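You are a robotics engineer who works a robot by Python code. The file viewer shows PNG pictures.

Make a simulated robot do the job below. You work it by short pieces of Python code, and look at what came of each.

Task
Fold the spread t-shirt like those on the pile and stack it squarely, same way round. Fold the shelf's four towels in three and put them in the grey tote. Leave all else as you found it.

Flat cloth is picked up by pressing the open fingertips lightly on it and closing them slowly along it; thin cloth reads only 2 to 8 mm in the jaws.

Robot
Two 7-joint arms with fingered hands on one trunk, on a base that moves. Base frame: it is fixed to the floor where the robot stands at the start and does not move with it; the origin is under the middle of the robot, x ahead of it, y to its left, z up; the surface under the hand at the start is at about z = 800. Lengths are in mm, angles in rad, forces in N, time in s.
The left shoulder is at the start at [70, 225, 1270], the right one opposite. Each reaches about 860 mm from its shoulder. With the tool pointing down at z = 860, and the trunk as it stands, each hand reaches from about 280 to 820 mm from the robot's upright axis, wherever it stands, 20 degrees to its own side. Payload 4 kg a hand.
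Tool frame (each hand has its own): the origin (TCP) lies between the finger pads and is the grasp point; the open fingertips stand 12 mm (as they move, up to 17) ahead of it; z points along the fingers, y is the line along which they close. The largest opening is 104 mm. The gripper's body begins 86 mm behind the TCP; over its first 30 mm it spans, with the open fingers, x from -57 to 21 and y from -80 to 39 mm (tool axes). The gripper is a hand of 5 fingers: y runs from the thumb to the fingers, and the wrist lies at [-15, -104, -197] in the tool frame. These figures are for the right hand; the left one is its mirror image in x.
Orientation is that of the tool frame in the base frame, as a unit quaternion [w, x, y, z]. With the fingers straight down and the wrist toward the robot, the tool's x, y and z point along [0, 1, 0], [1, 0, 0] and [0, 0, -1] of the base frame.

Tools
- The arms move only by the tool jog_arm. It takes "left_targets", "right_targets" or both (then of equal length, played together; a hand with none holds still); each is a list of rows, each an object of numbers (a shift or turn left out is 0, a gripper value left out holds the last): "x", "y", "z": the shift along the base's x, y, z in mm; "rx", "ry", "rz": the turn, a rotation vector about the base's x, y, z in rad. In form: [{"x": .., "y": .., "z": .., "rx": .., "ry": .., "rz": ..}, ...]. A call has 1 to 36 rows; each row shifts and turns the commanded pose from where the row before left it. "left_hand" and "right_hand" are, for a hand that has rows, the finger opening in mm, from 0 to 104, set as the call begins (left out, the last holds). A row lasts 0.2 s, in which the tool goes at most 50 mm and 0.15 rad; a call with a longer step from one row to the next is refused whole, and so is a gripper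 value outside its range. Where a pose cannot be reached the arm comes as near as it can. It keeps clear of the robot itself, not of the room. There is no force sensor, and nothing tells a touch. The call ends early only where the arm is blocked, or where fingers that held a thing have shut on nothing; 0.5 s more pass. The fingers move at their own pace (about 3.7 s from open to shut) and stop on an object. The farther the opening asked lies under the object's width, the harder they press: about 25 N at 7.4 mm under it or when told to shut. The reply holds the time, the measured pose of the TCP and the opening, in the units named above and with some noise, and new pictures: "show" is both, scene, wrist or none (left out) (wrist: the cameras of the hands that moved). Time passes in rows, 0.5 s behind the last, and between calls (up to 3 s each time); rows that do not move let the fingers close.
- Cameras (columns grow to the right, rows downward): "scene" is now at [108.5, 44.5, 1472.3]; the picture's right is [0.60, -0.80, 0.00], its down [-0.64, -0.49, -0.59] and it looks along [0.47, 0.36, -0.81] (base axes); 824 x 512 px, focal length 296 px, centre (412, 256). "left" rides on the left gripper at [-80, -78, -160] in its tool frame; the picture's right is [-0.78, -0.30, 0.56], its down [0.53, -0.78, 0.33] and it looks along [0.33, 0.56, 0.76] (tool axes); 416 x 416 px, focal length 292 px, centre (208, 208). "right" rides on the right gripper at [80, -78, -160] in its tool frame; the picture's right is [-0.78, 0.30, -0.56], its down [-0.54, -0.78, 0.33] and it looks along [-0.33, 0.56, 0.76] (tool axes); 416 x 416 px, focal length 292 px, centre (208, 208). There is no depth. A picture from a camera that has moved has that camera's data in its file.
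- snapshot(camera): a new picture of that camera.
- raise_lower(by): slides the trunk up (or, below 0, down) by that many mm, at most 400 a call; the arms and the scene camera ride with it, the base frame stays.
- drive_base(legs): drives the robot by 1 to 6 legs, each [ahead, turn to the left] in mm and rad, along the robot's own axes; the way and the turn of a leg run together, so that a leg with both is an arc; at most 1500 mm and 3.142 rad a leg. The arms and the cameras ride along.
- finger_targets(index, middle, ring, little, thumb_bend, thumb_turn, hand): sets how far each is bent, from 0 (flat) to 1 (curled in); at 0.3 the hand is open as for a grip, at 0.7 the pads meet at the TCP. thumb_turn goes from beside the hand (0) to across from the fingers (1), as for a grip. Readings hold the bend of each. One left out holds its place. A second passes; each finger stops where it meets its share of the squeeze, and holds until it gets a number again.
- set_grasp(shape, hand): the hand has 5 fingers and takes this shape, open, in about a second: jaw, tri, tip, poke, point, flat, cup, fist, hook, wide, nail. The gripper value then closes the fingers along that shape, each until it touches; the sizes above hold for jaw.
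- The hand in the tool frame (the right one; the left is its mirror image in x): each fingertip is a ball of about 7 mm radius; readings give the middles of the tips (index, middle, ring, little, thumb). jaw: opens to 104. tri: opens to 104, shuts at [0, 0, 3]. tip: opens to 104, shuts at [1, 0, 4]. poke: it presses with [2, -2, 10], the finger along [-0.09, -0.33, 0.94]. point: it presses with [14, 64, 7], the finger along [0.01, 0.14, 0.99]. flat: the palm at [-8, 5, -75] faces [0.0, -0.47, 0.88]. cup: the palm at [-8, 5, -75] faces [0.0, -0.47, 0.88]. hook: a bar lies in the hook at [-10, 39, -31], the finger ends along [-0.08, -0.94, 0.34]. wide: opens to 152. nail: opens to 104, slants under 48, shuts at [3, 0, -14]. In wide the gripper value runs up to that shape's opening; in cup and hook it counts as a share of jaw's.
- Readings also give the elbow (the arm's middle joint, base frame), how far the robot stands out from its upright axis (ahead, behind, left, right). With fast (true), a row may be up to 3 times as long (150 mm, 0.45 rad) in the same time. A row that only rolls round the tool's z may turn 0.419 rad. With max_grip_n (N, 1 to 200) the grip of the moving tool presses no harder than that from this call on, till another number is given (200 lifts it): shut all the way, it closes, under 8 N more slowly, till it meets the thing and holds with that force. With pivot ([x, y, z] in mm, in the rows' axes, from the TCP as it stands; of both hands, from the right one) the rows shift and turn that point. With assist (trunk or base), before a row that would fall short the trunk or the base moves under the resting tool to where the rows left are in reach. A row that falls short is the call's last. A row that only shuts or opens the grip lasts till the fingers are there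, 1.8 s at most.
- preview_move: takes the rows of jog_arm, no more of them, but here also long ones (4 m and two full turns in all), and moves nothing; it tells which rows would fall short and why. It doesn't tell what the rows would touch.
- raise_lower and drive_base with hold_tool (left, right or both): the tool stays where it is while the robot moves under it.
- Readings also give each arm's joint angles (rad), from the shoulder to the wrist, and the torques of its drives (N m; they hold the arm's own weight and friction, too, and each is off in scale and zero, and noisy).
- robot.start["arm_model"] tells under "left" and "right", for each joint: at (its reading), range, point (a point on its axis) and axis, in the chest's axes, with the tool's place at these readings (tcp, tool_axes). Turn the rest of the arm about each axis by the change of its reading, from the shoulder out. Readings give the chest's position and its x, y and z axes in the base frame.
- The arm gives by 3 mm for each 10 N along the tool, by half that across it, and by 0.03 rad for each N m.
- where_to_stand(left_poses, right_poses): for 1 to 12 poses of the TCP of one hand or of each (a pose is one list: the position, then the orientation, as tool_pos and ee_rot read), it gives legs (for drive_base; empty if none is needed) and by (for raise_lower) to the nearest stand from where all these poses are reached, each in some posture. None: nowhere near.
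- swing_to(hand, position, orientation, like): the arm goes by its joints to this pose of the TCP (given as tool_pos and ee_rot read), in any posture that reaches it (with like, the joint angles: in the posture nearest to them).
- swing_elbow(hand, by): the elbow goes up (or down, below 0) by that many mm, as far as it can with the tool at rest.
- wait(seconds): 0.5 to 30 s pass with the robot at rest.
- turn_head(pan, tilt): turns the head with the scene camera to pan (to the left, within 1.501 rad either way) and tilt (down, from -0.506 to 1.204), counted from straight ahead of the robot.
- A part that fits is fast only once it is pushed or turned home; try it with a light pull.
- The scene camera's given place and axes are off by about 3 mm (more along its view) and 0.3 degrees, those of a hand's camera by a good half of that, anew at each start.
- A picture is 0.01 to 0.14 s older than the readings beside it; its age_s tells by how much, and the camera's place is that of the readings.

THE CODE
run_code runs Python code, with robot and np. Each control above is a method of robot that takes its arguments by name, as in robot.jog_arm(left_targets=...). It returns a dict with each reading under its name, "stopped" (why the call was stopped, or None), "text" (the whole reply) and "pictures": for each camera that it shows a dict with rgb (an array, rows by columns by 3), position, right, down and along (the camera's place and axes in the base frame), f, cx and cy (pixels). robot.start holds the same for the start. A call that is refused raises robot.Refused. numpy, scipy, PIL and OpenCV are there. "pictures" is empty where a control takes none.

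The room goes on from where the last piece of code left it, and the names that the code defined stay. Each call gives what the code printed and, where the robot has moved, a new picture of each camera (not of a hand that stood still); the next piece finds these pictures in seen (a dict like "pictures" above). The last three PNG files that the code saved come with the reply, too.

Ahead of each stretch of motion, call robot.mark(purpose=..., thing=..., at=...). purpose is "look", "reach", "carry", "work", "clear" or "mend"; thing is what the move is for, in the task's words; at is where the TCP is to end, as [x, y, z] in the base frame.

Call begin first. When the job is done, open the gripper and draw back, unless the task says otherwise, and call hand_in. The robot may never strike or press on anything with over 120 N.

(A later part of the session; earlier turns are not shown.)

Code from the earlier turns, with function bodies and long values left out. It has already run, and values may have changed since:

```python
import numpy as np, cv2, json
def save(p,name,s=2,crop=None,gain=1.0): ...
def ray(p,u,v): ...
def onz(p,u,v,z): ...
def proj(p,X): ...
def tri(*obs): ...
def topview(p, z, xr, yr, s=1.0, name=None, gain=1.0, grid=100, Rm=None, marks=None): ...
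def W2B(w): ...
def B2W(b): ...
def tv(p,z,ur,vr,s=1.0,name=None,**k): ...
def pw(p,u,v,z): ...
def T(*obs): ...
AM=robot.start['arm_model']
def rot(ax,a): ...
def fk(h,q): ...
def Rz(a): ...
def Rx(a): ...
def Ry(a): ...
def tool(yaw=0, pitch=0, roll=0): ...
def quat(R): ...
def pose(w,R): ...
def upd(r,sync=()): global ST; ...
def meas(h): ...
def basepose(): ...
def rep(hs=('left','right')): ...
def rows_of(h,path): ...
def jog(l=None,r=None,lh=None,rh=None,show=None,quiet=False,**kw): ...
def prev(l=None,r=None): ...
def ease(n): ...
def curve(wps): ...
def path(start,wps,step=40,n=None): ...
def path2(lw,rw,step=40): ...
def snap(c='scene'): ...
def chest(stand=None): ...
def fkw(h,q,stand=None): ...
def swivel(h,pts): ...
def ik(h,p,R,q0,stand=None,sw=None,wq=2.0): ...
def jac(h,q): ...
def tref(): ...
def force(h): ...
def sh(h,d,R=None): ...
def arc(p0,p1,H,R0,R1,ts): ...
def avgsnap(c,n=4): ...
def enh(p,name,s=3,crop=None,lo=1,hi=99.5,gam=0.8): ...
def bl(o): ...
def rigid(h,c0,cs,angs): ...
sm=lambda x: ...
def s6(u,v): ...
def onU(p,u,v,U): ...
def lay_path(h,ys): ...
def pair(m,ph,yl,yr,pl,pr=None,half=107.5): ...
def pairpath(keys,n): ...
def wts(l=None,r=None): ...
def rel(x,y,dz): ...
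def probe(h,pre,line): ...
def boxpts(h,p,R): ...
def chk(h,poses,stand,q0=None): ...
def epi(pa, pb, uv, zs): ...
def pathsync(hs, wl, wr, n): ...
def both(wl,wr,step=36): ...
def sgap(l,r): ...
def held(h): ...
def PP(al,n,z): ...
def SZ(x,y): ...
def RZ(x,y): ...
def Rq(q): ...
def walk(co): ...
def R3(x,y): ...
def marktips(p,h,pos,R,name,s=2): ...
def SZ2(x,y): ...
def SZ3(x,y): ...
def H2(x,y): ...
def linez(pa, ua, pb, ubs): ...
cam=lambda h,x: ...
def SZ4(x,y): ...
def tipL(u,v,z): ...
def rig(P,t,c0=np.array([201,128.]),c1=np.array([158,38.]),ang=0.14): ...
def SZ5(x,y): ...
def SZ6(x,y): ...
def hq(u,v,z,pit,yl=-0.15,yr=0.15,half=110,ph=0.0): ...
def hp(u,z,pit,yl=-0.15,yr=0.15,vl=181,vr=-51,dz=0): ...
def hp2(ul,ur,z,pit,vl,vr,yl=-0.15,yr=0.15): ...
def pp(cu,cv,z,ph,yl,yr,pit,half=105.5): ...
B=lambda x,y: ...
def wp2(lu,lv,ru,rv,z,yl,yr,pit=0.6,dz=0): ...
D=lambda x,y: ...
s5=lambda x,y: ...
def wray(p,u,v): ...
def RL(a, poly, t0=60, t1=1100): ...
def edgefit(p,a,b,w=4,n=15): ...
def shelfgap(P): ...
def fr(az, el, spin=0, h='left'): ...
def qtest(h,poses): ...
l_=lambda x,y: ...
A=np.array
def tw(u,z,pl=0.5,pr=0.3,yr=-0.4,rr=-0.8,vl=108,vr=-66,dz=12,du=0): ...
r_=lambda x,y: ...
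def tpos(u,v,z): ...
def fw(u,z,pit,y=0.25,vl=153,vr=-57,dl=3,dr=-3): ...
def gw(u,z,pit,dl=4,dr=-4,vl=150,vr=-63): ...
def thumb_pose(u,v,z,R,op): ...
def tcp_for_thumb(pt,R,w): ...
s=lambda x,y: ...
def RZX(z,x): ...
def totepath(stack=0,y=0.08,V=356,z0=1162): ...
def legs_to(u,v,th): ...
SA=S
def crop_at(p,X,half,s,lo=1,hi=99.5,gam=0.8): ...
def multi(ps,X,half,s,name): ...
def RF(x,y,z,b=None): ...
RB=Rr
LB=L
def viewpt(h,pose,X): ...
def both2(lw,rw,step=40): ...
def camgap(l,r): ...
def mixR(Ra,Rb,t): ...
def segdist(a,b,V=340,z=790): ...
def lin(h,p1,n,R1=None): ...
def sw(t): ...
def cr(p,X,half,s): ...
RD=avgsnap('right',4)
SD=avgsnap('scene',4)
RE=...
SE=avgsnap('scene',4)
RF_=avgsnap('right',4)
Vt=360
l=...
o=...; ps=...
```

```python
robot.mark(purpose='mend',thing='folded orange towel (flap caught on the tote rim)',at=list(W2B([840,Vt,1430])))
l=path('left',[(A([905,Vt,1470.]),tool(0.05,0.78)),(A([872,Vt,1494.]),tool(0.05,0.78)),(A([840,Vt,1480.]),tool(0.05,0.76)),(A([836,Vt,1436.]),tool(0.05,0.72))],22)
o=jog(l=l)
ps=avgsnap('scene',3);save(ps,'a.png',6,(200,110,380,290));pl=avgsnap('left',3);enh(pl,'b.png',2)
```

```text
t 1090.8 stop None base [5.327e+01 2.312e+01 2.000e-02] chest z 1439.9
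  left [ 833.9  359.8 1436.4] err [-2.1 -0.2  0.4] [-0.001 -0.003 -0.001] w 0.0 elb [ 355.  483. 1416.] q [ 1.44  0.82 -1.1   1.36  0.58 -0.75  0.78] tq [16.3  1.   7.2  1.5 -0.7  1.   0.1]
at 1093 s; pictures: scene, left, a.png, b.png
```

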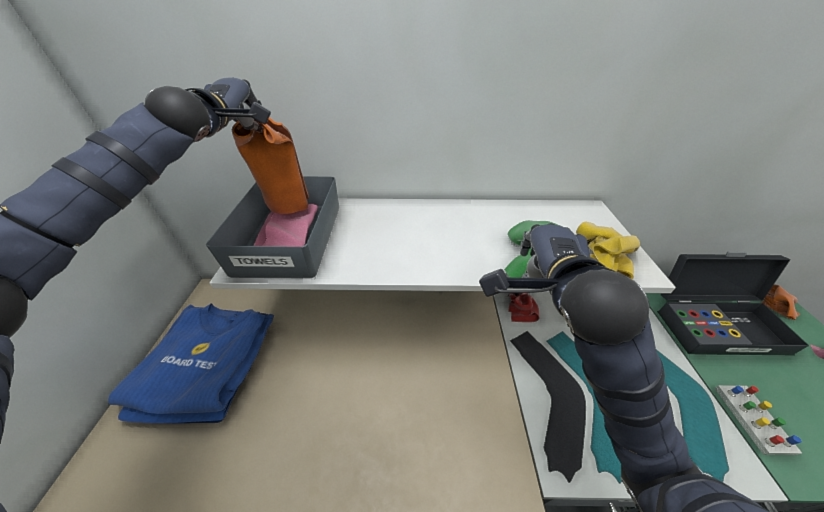

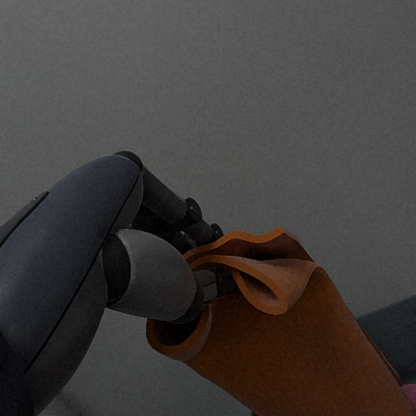

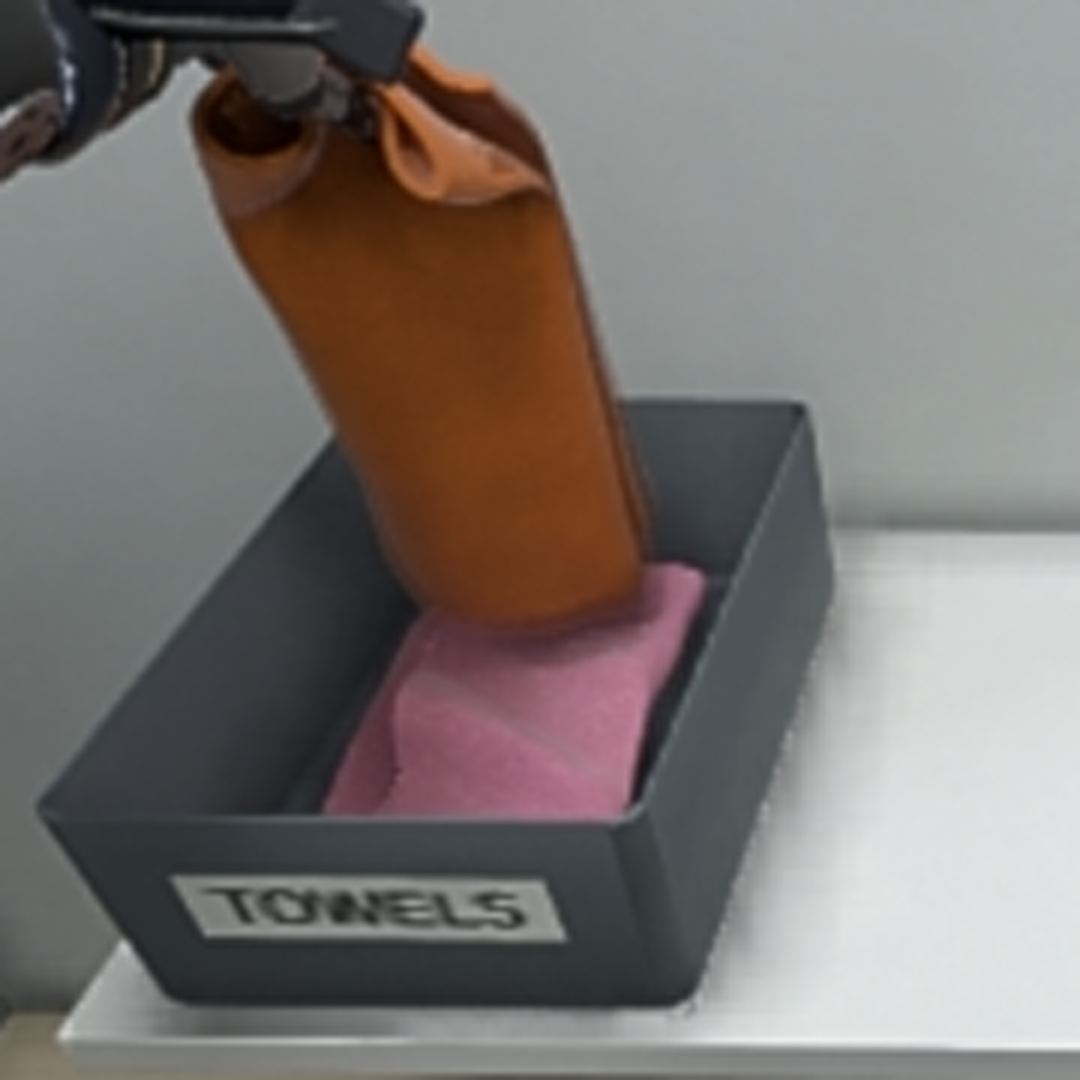

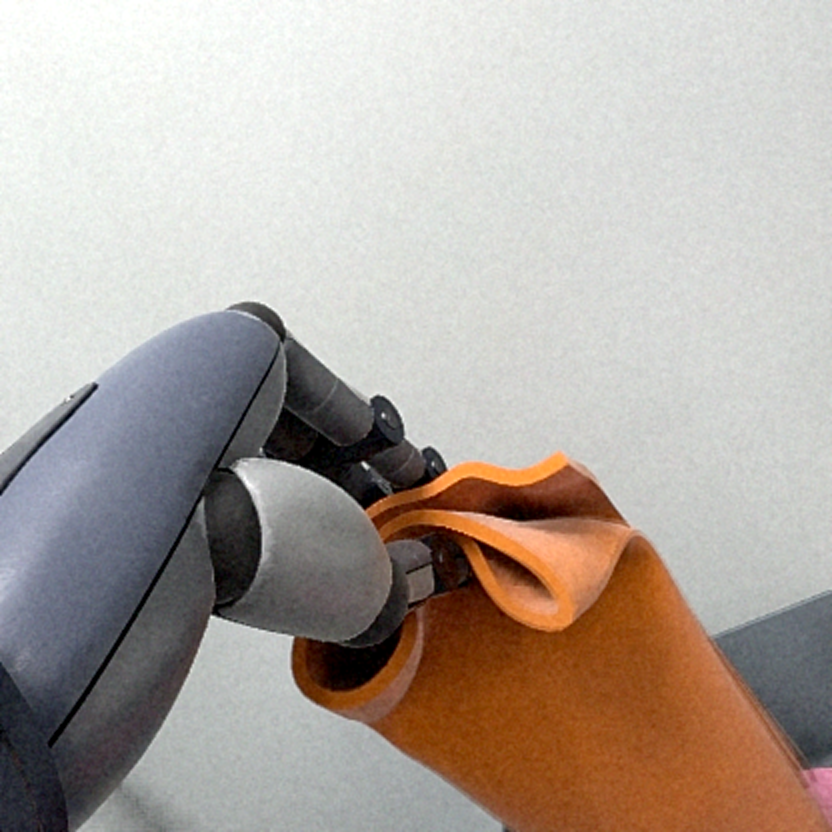

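```python
print([onU(ps,307,208,U) for U in (840,860)],[onU(ps,268,206,U) for U in (840,860)],pw(ps,317,205,1176),pw(ps,280,202,1176))
robot.mark(purpose='carry',thing='folded orange towel into the grey tote',at=list(W2B([738,355,1228])))
Vt=356
l=path('left',[(A([885,Vt,1430.]),tool(0.03,0.74)),(A([918,Vt,1420.]),tool(0.02,0.74))],18)
o=jog(l=l)
ps=avgsnap('scene',3);save(ps,'a.png',6,(200,110,380,290))
```

```text
[array([ 840. ,  311.1, 1218.6]), array([ 860. ,  319.7, 1205.2])] [array([ 840. ,  412.4, 1224.1]), array([ 860. ,  424.2, 1210.9])] [ 919.6  313.6 1176. ] [ 934.4  427.4 1176. ]
t 1094.7 stop None base [5.327e+01 2.312e+01 2.000e-02] chest z 1439.9
  left [ 915.5  356.1 1421. ] err [-2.5  0.1  1. ] [-0.004 -0.003  0.003] w 0.0 elb [ 406.  416. 1425.] q [ 1.49  0.56 -1.14  0.86  0.72 -0.5   0.53] tq [19.   0.4  5.3  2.6 -0.4  1.2  0. ]
at 1095 s; pictures: scene, left, a.png
```

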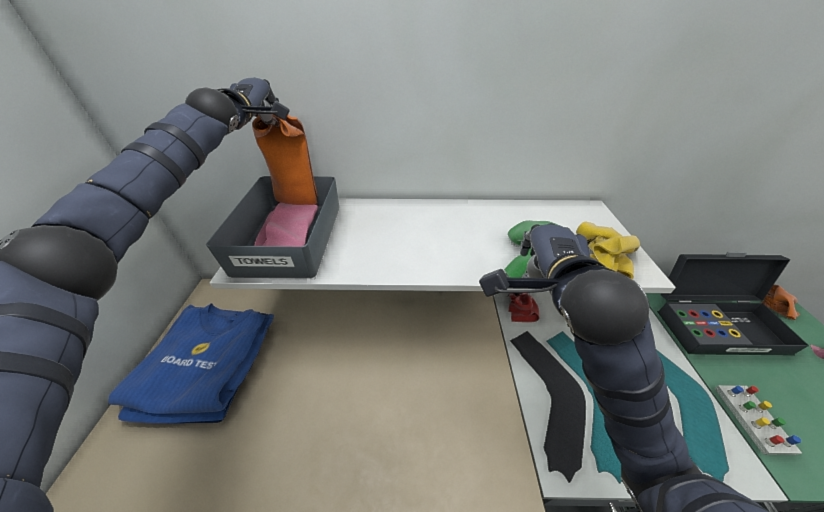

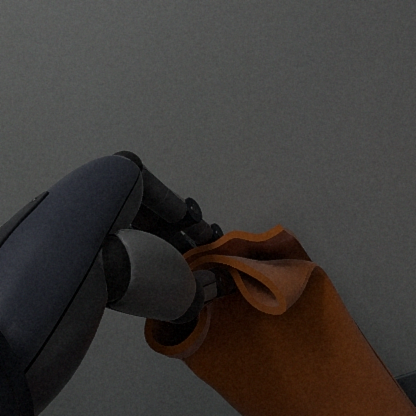

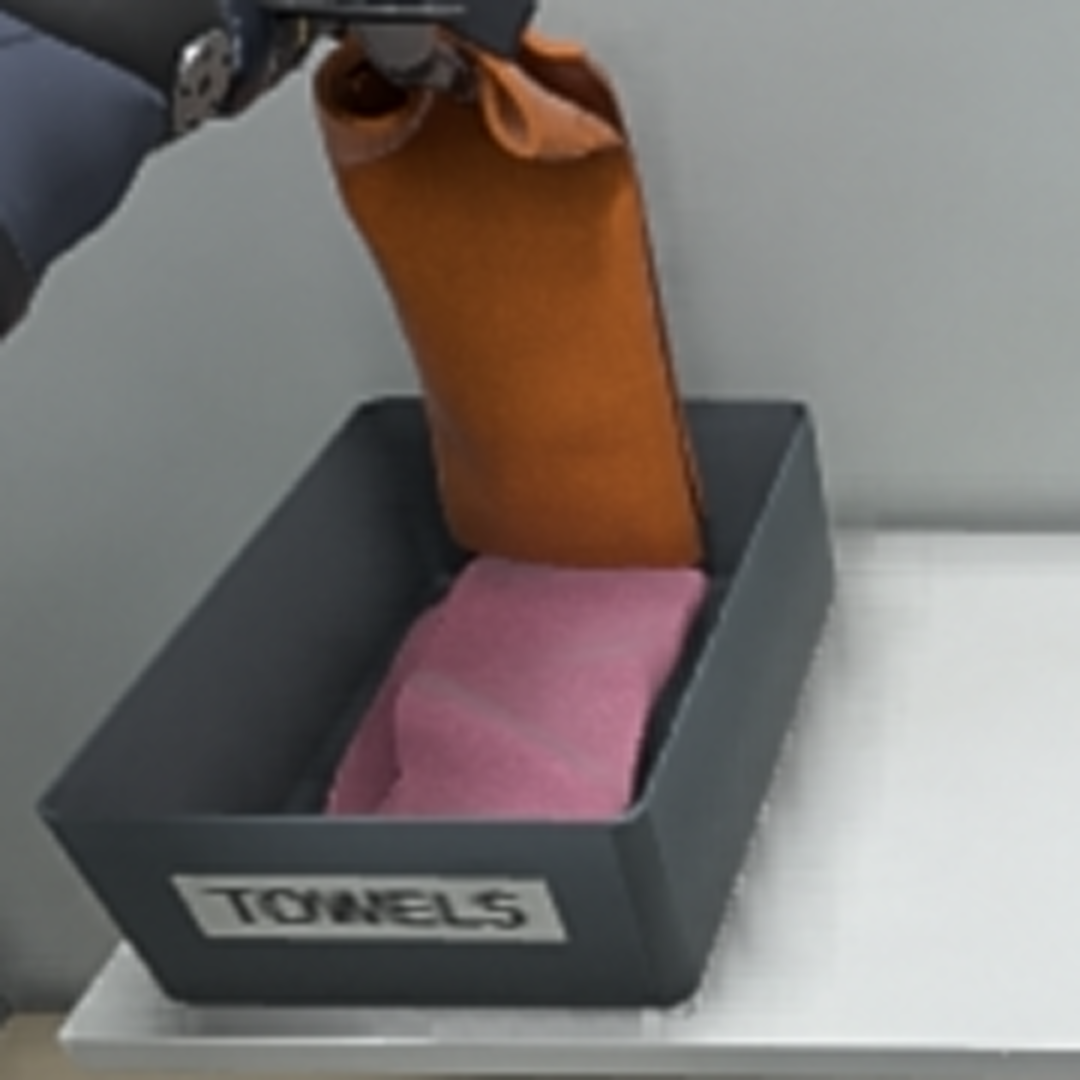

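```python
wp=[(903,1399,.68),(870,1376,.56),(826,1345,.42),(783,1299,.27),(752,1256,.12),(738,1230,.03)]
l=path('left',[(A([u,Vt,z],float),tool(0.0,p_)) for u,z,p_ in wp],24)
o=prev(l)
if 'every row' in o['text']:
    o=jog(l=l)
    ps=avgsnap('scene',3);save(ps,'a.png',6,(180,110,360,290));pl=avgsnap('left',3);enh(pl,'b.png',2)
```

```text
every row is in reach
left fingertips at the last pose, as now bent (base frame): [[548.0, 609.0, 1226.0], [538.0, 628.0, 1226.0], [529.0, 639.0, 1231.0], [524.0, 654.0, 1243.0], [528.0, 609.0, 1227.0]]
t 1097.6 stop None base [5.327e+01 2.312e+01 2.000e-02] chest z 1438.4
  left [ 735.2  356.1 1230.8] err [-2.8  0.1  0.8] [-0.003 -0.001 -0.   ] w 0.0 elb [ 340.  493. 1396.] q [ 1.36  0.87 -1.27  1.38  1.08 -1.07  0.54] tq [16.2  1.7  6.8  1.2 -0.2  0.5 -0. ]
at 1098 s; pictures: scene, left, a.png, b.png
```

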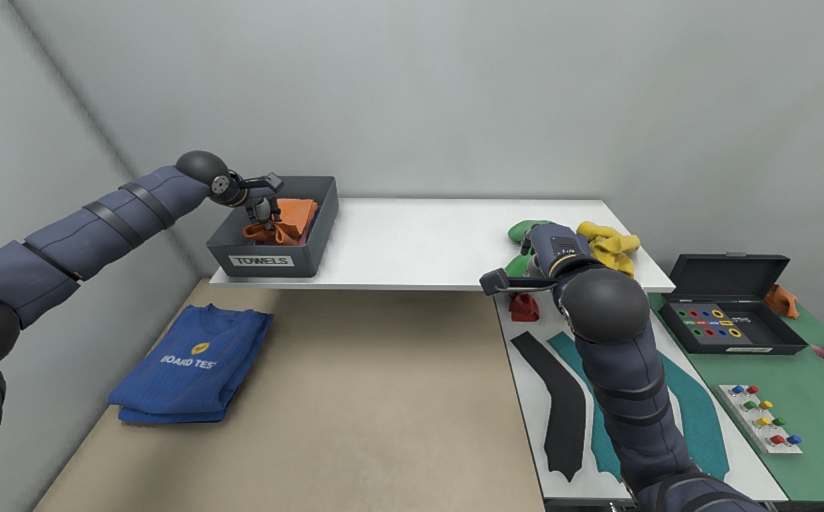

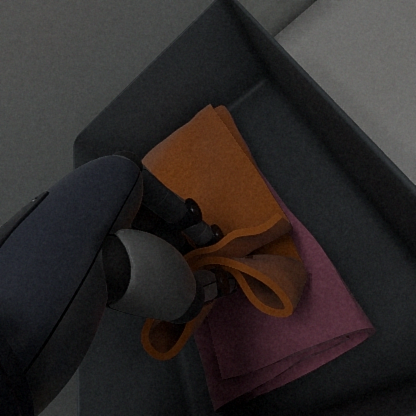

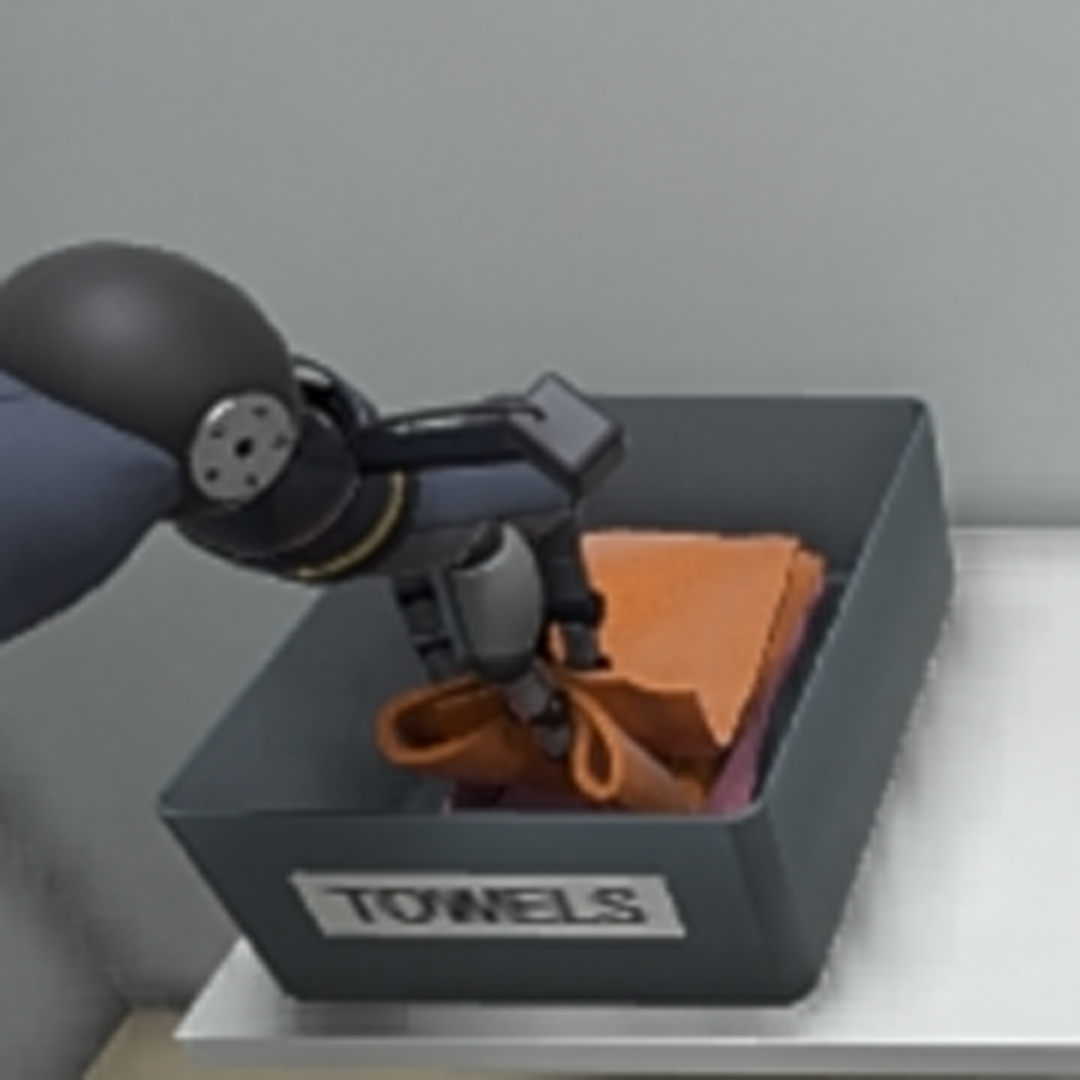

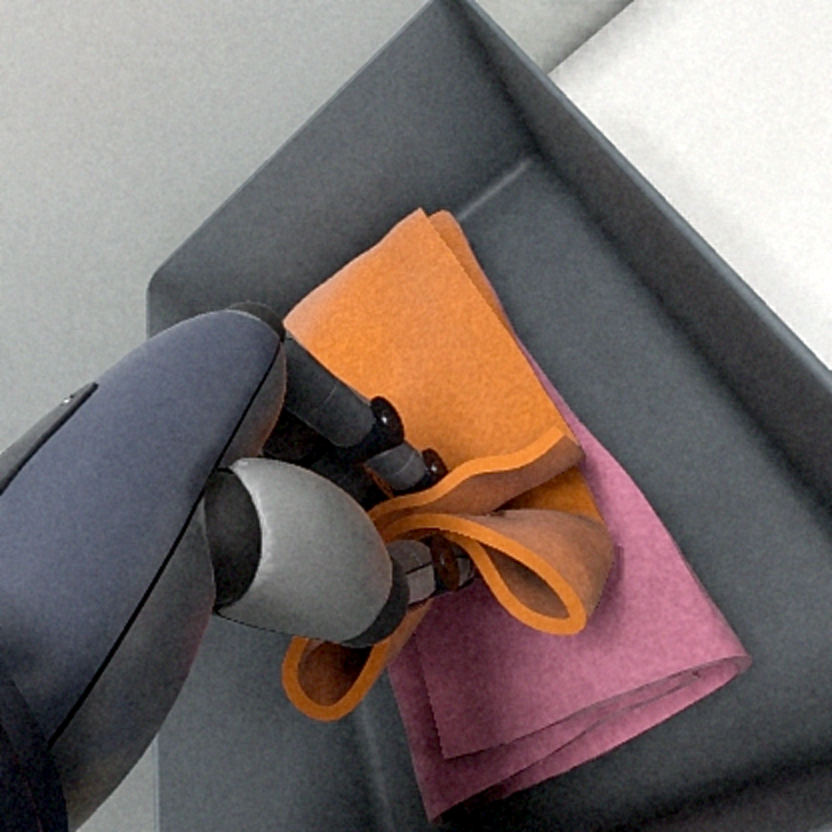

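```python
print(pw(pl,374,331,1178),pw(pl,218,410,1178),pw(pl,220,105,1190))
l=[(A([734,352,1228.]),tool(0,0.04)),(A([730,349,1226.]),tool(0,0.06))]
o=jog(l=l,quiet=True)
robot.mark(purpose='clear',thing='orange towel in the tote',at=list(W2B([750,349,1340])))
o=jog(l=[l[-1]]*5,lh=34,quiet=True)
l=path('left',[(A([728,349,1280.]),tool(0,0.05)),(A([745,349,1345.]),tool(0,0.1))],20)
o=jog(l=l)
ps=avgsnap('scene',3);save(ps,'a.png',6,(180,110,360,290));pl=avgsnap('left',3);enh(pl,'b.png',2)
```

```text
[ 668.6  297.2 1178. ] [ 659.9  418.  1178. ] [ 911.4  312.1 1190. ]
t 1102.5 stop None base [5.327e+01 2.312e+01 2.000e-02] chest z 1438.2
  left [ 742.2  349.1 1345.9] err [-2.8  0.1  0.9] [-0.002  0.002 -0.002] w 33.6 elb [ 350.  488. 1436.] q [ 1.53  0.84 -1.21  1.38  1.13 -1.23  0.5 ] tq [15.5 -0.1  6.7  0.8 -0.5  0.8  0. ]
at 1102 s; pictures: scene, left, a.png, b.png
```

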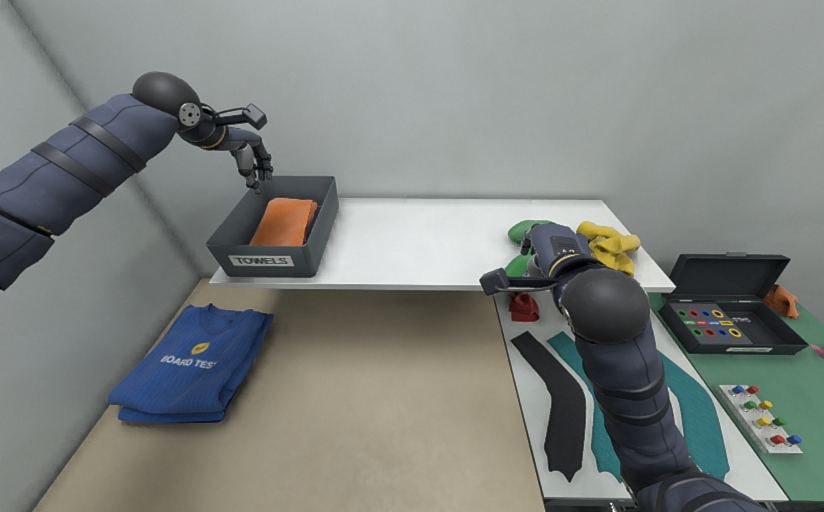

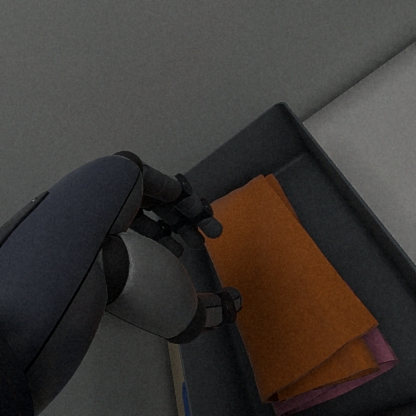

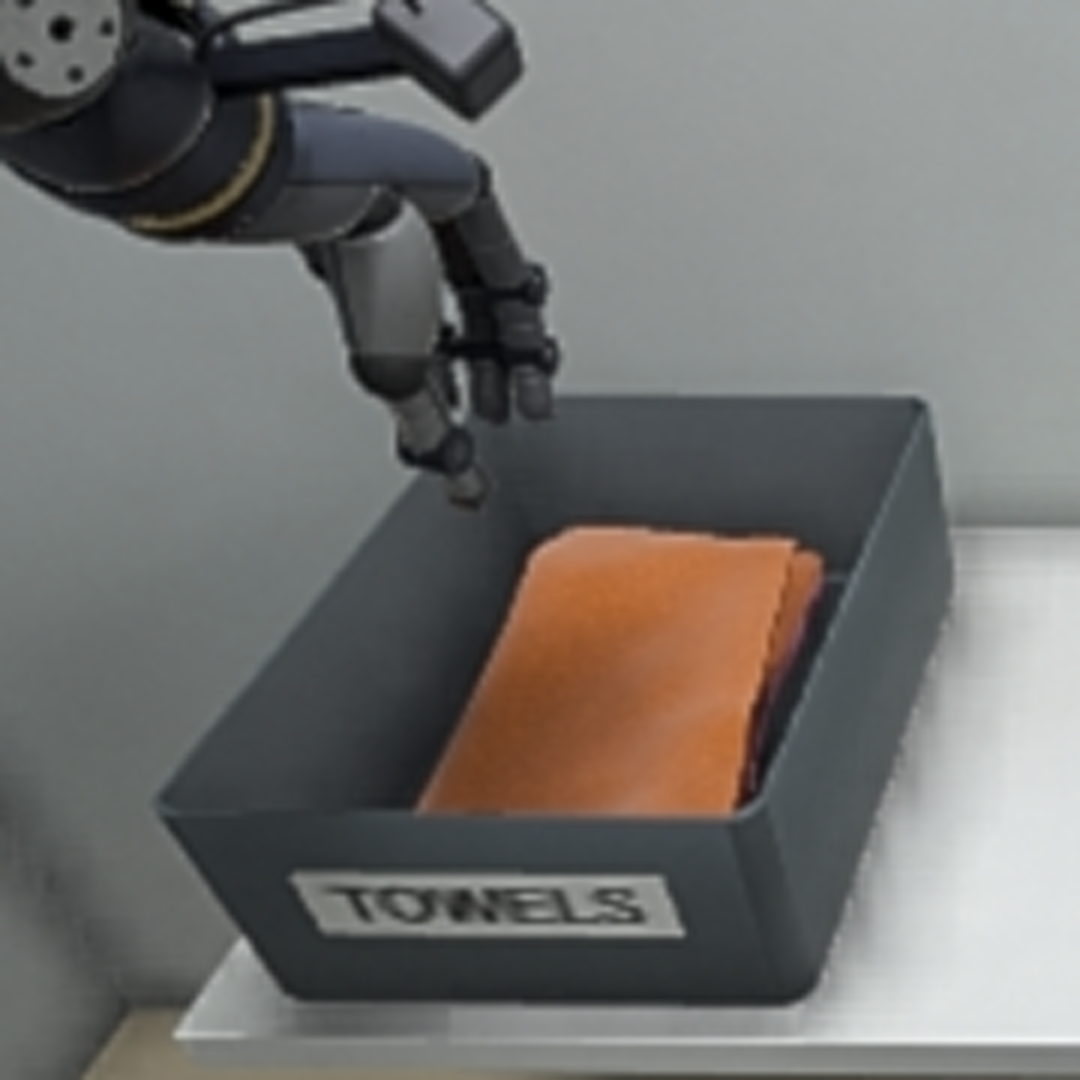

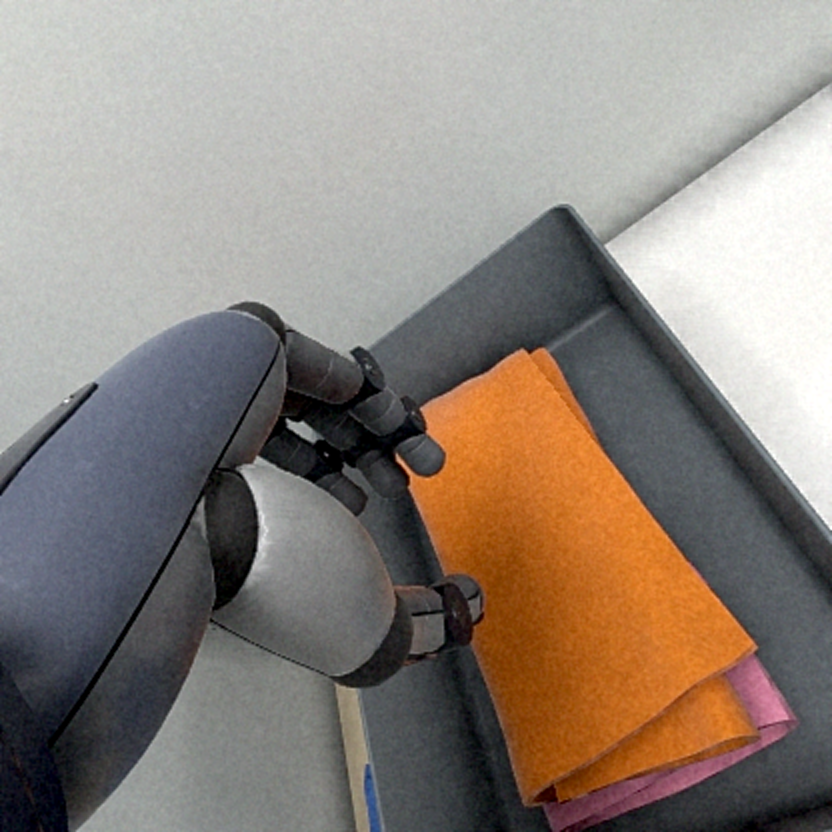

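```python
RF_=avgsnap('right',8)
enh(RF_,'a.png',8,(115,185,245,305),gam=0.7);enh(RE,'b.png',10,(128,120,223,195),gam=0.7);enh(RD,'c.png',10,(195,40,290,115),gam=0.7)
```

```text
at 1102 s; pictures: a.png, b.png, c.png
```

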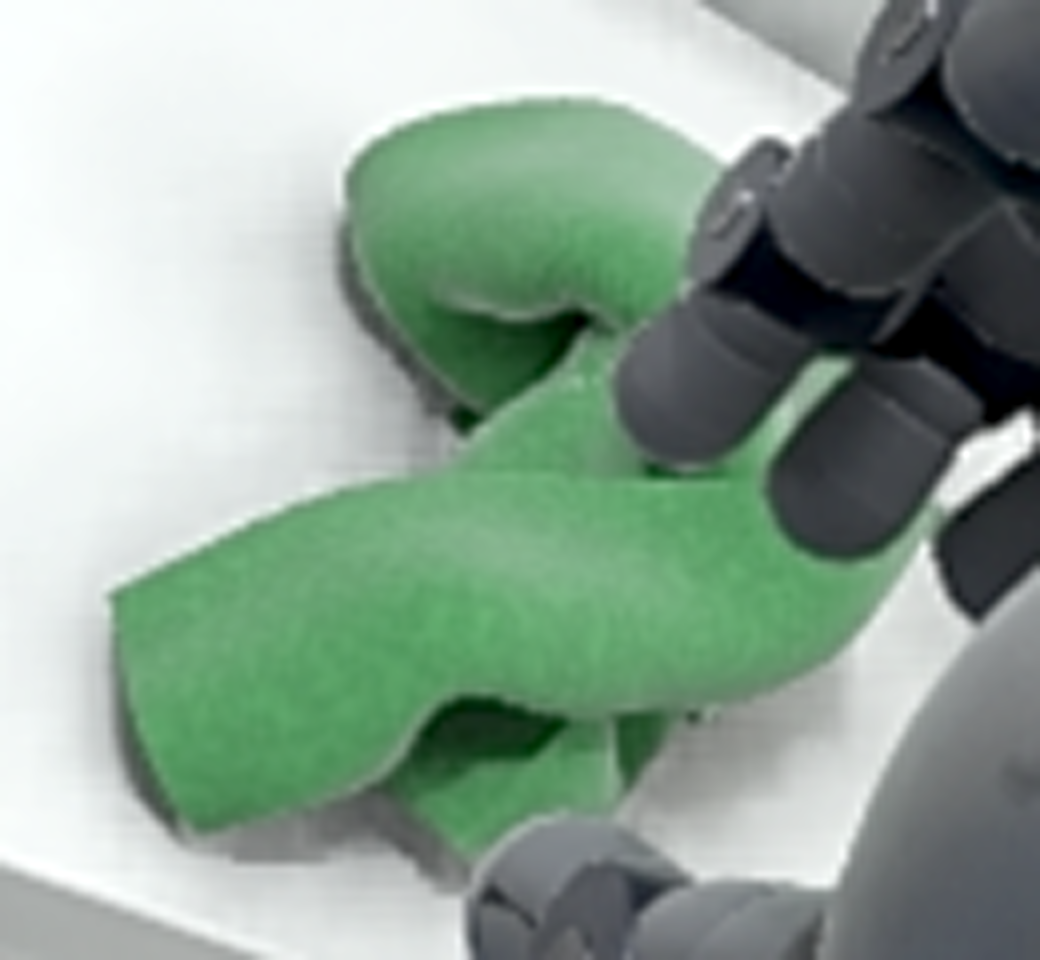

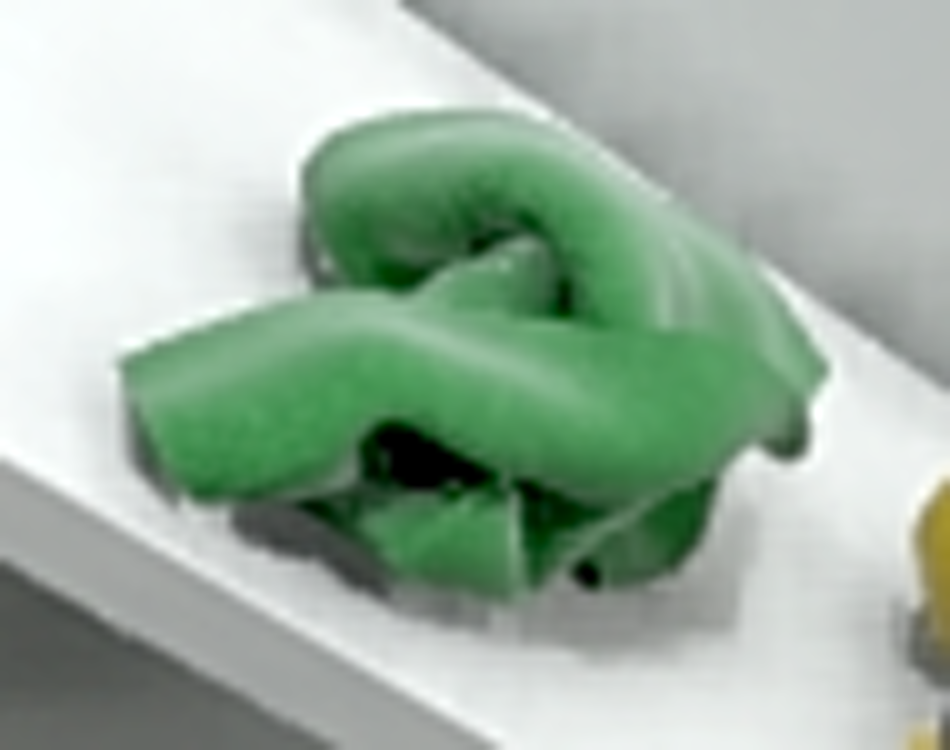

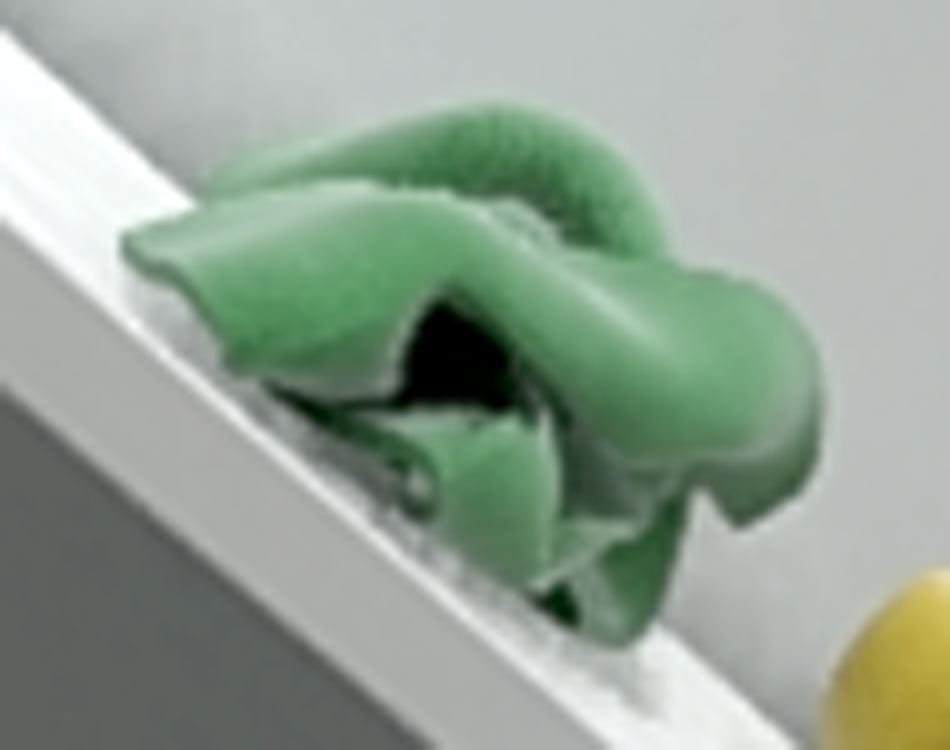

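```python
print('corner',T((RF_,128.75,259.6),(RE,140,156.3),(RD,207.2,64.2),(LB,353.8,189.8)))
print('fold',T((RF_,138.8,289.1),(RD,217.5,76.8),(LB,389.3,169.3)))
poly=[(LB,243+x/4,28+y/4) for x,y in [(443,647),(410,605),(375,560),(355,520),(343,470),(338,400),(330,345)]]
for x,y in [(200,553),(300,505),(400,478),(500,474),(620,480)]: print('edge',RL((RF_,115+x/8,185+y/8),poly))
poly=[(LB,243+x/4,28+y/4) for x,y in [(443,647),(480,622),(530,594),(585,565)]]
for x,y in [(118,660),(135,720),(160,780)]: print('end',RL((RF_,115+x/8,185+y/8),poly))
enh(LB,'a.png',9,(310,100,400,205),gam=0.8);enh(RB,'b.png',7,(170,215,310,345),gam=0.8)
```

```text
corner (array([ 671.8, -179.5, 1164.2]), [0.7, 0.4, 0.4, 1.3])
fold (array([ 638.2, -196.5, 1163.8]), [1.7, 1.4, 2.9])
edge (array([ 677., -188., 1173.]), 0.1)
edge (array([ 684., -198., 1184.]), 0.0)
edge (array([ 690., -210., 1192.]), 0.0)
edge (array([ 696., -226., 1197.]), 0.1)
edge (array([ 702., -247., 1201.]), 0.0)
end (array([ 652., -177., 1172.]), 0.0)
end (array([ 642., -180., 1173.]), 0.0)
end (array([ 635., -185., 1173.]), 0.0)
at 1102 s; pictures: a.png, b.png
```

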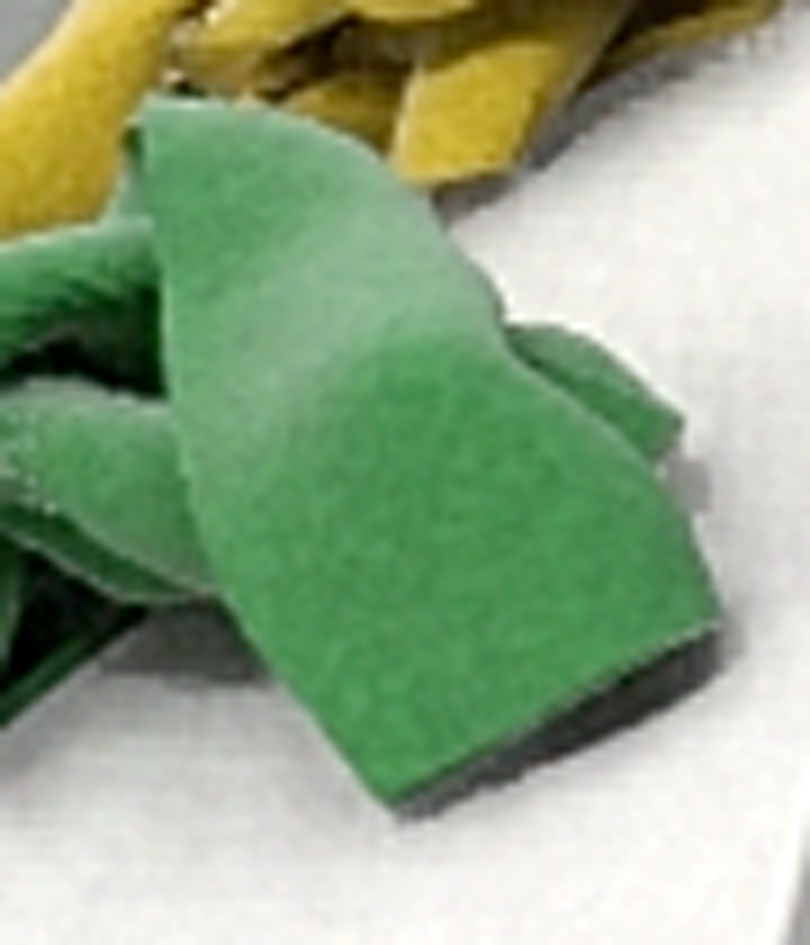

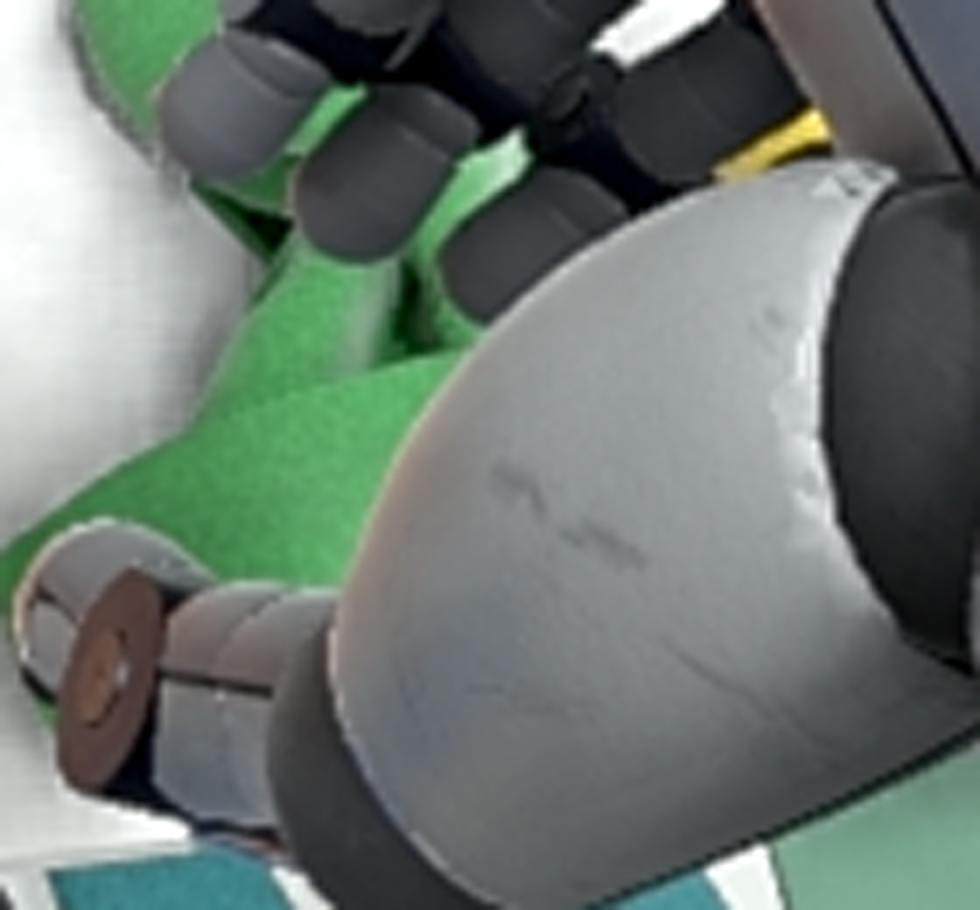

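```python
enh(SE,'a.png',14,(475,162,545,222),gam=0.7);enh(SD,'b.png',14,(488,95,558,155),gam=0.7)
print(T((RD,268.5,92.8),(RE,207,165.5)))
print(T((RD,268.5,92.8),(RE,210.8,157)))
for nm in ['SA']:
    enh(SA,'c.png',8,(720,330,824,450),gam=0.7)
```

```text
(array([ 754. , -329.2, 1194.2]), [1.3, 1.3])
(array([ 824.1, -356.1, 1193.5]), [1.9, 1.9])
at 1102 s; pictures: a.png, b.png, c.png
```

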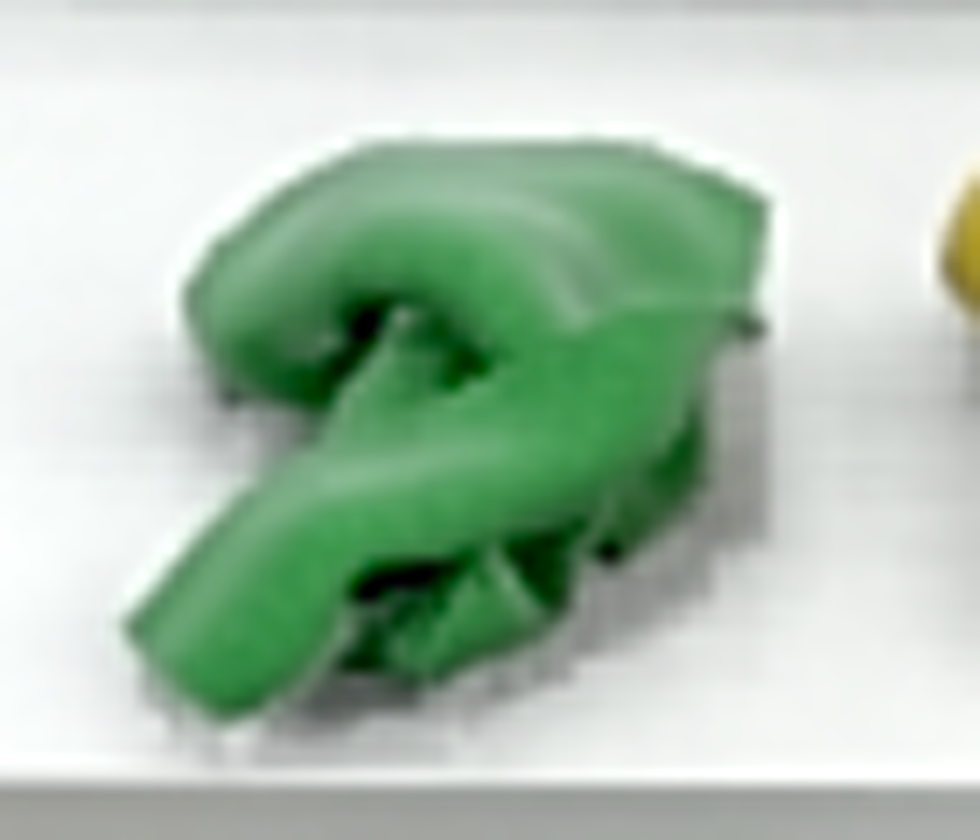

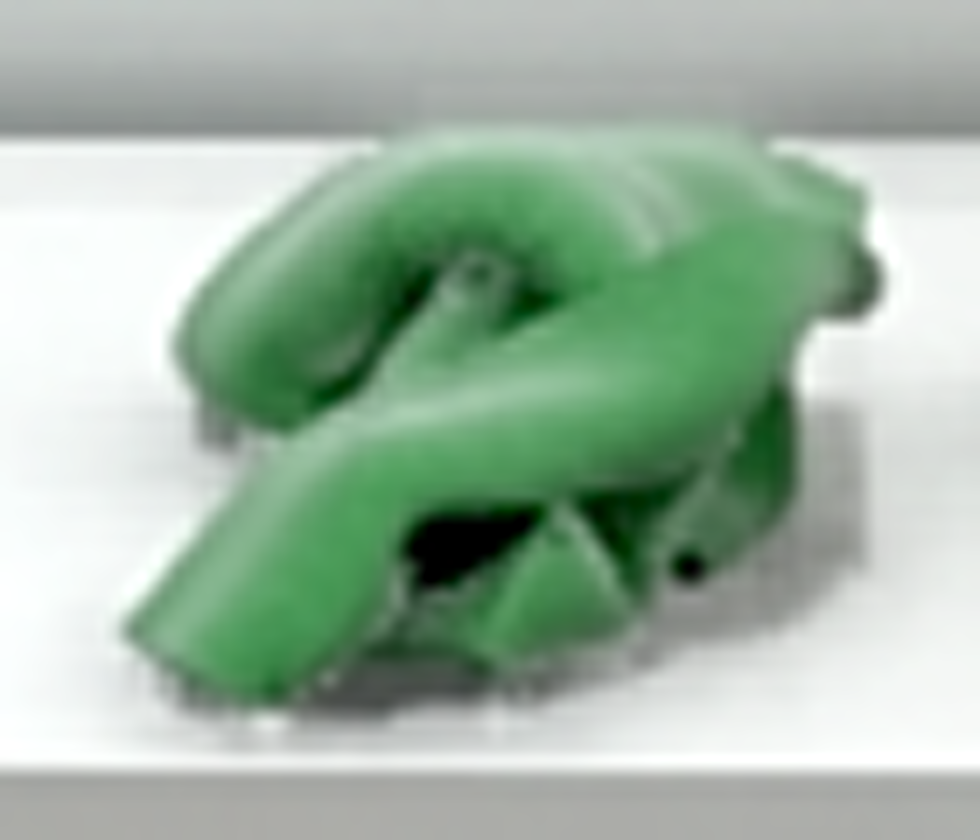

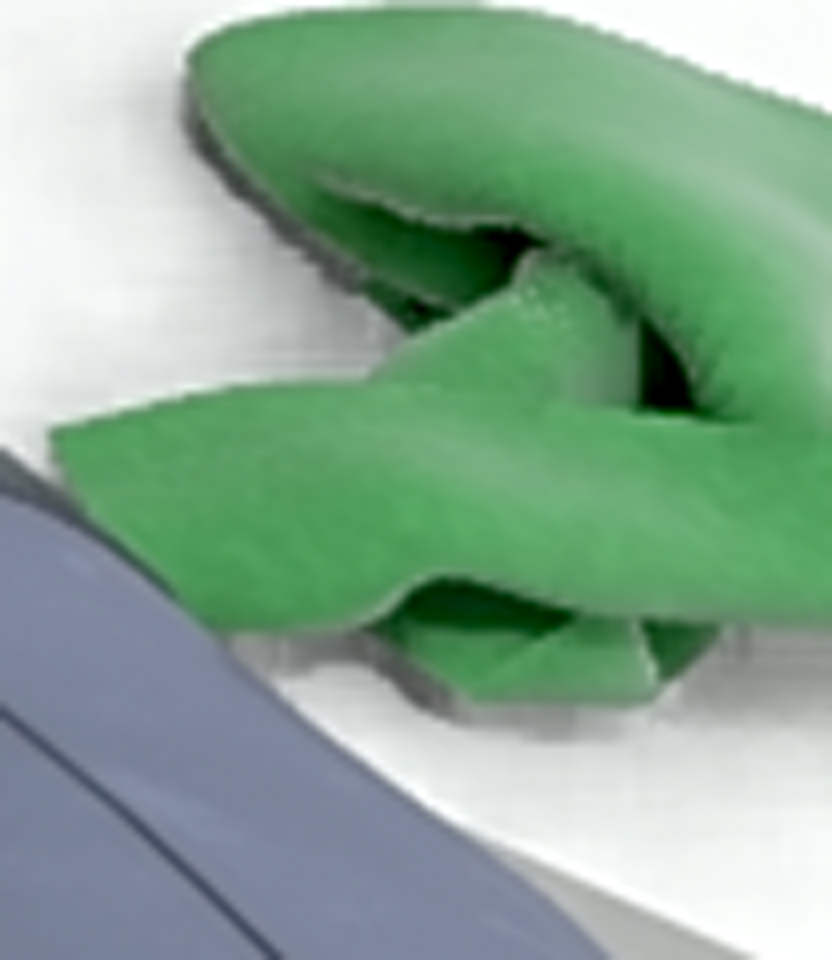

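```python
poly=[(LB,310+x/9,100+y/9) for x,y in [(395,805),(290,690),(220,590),(190,500),(168,380),(158,250),(146,100)]]
for x,y in [(300,460),(400,425),(470,395),(540,345),(620,305),(700,303)]: print('SE',RL((SE,475+x/14,162+y/14),poly))
for x,y in [(500,315),(600,328),(700,332),(750,348)]: print('RE',RL((RE,128+x/10,120+y/10),poly))
print(T((RD,268.5,92.8),(SE,475+762/14,162+330/14),(SD,488+850/14,95+318/14)))
print(T((RE,210.8,157),(SE,475+768/14,162+205/14),(SD,488+865/14,95+190/14)))
for h in ('right','left'):
  for yw in (-0.7,-0.9,-1.116,-1.4):
    for pt in (0.5,0.75):
        tgt=(A([660,-198,1180.]),tool(yw,pt))
        pth=path(h,[(A([640,-150,1260.]),tool(yw,pt)),tgt],40)
        print(h,yw,pt,qtest(h,pth))
print(np.array(AM['right']['range']).T)
```

```text
SE (array([ 696., -222., 1190.]), 0.0)
SE (array([ 703., -244., 1194.]), 0.0)
SE (array([ 707., -258., 1199.]), 0.1)
SE (array([ 704., -269., 1213.]), 0.0)
SE (array([ 705., -284., 1222.]), 0.0)
SE (array([ 714., -304., 1217.]), 0.0)
RE (array([ 698., -239., 1204.]), 0.0)
RE (array([ 700., -258., 1213.]), 0.1)
RE (array([ 701., -275., 1224.]), 0.0)
RE (array([ 704., -286., 1226.]), 0.0)
(array([ 744.5, -328.3, 1194.1]), [4.3, 3.6, 0.8])
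(array([ 774.8, -336.3, 1208.1]), [3.2, 1.9, 1.4])
right -0.7 0.5 (0.0, array([ 0.49,  0.23, -0.55,  1.84, -0.62, -1.66,  1.02]))
right -0.7 0.75 (0.0, array([ 0.43,  0.28, -0.68,  1.81, -0.86, -1.56,  1.18]))
right -0.9 0.5 (0.0, array([ 0.56,  0.15, -0.58,  1.71, -0.74, -1.8 ,  1.11]))
right -0.9 0.75 (0.0, array([ 0.52,  0.19, -0.71,  1.66, -0.95, -1.74,  1.24]))
right -1.116 0.5 (0.0, array([ 0.57, -0.04, -0.45,  1.54, -0.99, -1.83,  1.13]))
right -1.116 0.75 (0.0, array([ 0.58,  0.06, -0.66,  1.47, -1.07, -1.86,  1.28]))
right -1.4 0.5 (0.0, array([ 0.66, -0.25, -0.23,  1.28, -1.28, -1.86,  1.25]))
right -1.4 0.75 (0.0, array([ 0.65, -0.19, -0.39,  1.16, -1.38, -1.89,  1.35]))
left -0.7 0.5 (0.0, array([ 1.17, -0.03, -1.47,  1.3 ,  0.26, -0.71,  1.03]))
left -0.7 0.75 (0.0, array([ 0.99,  0.01, -1.39,  1.35, -0.26, -0.59,  1.28]))
left -0.9 0.5 (0.0, array([ 1.18,  0.01, -1.45,  1.25,  0.57, -0.5 ,  0.66]))
left -0.9 0.75 (0.0, array([ 0.98,  0.05, -1.31,  1.29,  0.07, -0.31,  0.89]))
left -1.116 0.5 (0.0, array([ 1.21,  0.02, -1.44,  1.13,  1.28, -0.38, -0.09]))
left -1.116 0.75 (0.0, array([ 1.2 ,  0.08, -1.6 ,  1.16,  0.76,  0.02,  0.49]))
left -1.4 0.5 (0.0, array([ 1.11, -0.11, -1.09,  0.84,  1.74, -0.74, -0.97]))
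left -1.4 0.75 (0.0, array([ 0.96, -0.1 , -0.93,  0.84,  1.94, -0.72, -1.33]))
[[-1.15192 -0.40143 -2.56563  0.03491 -2.86234 -2.00713 -3.00197]
 [ 2.96706  2.56563  2.56563  2.51327  2.86234  2.00713  3.00197]]
at 1102 s; pictures: none, as the robot has not moved
```

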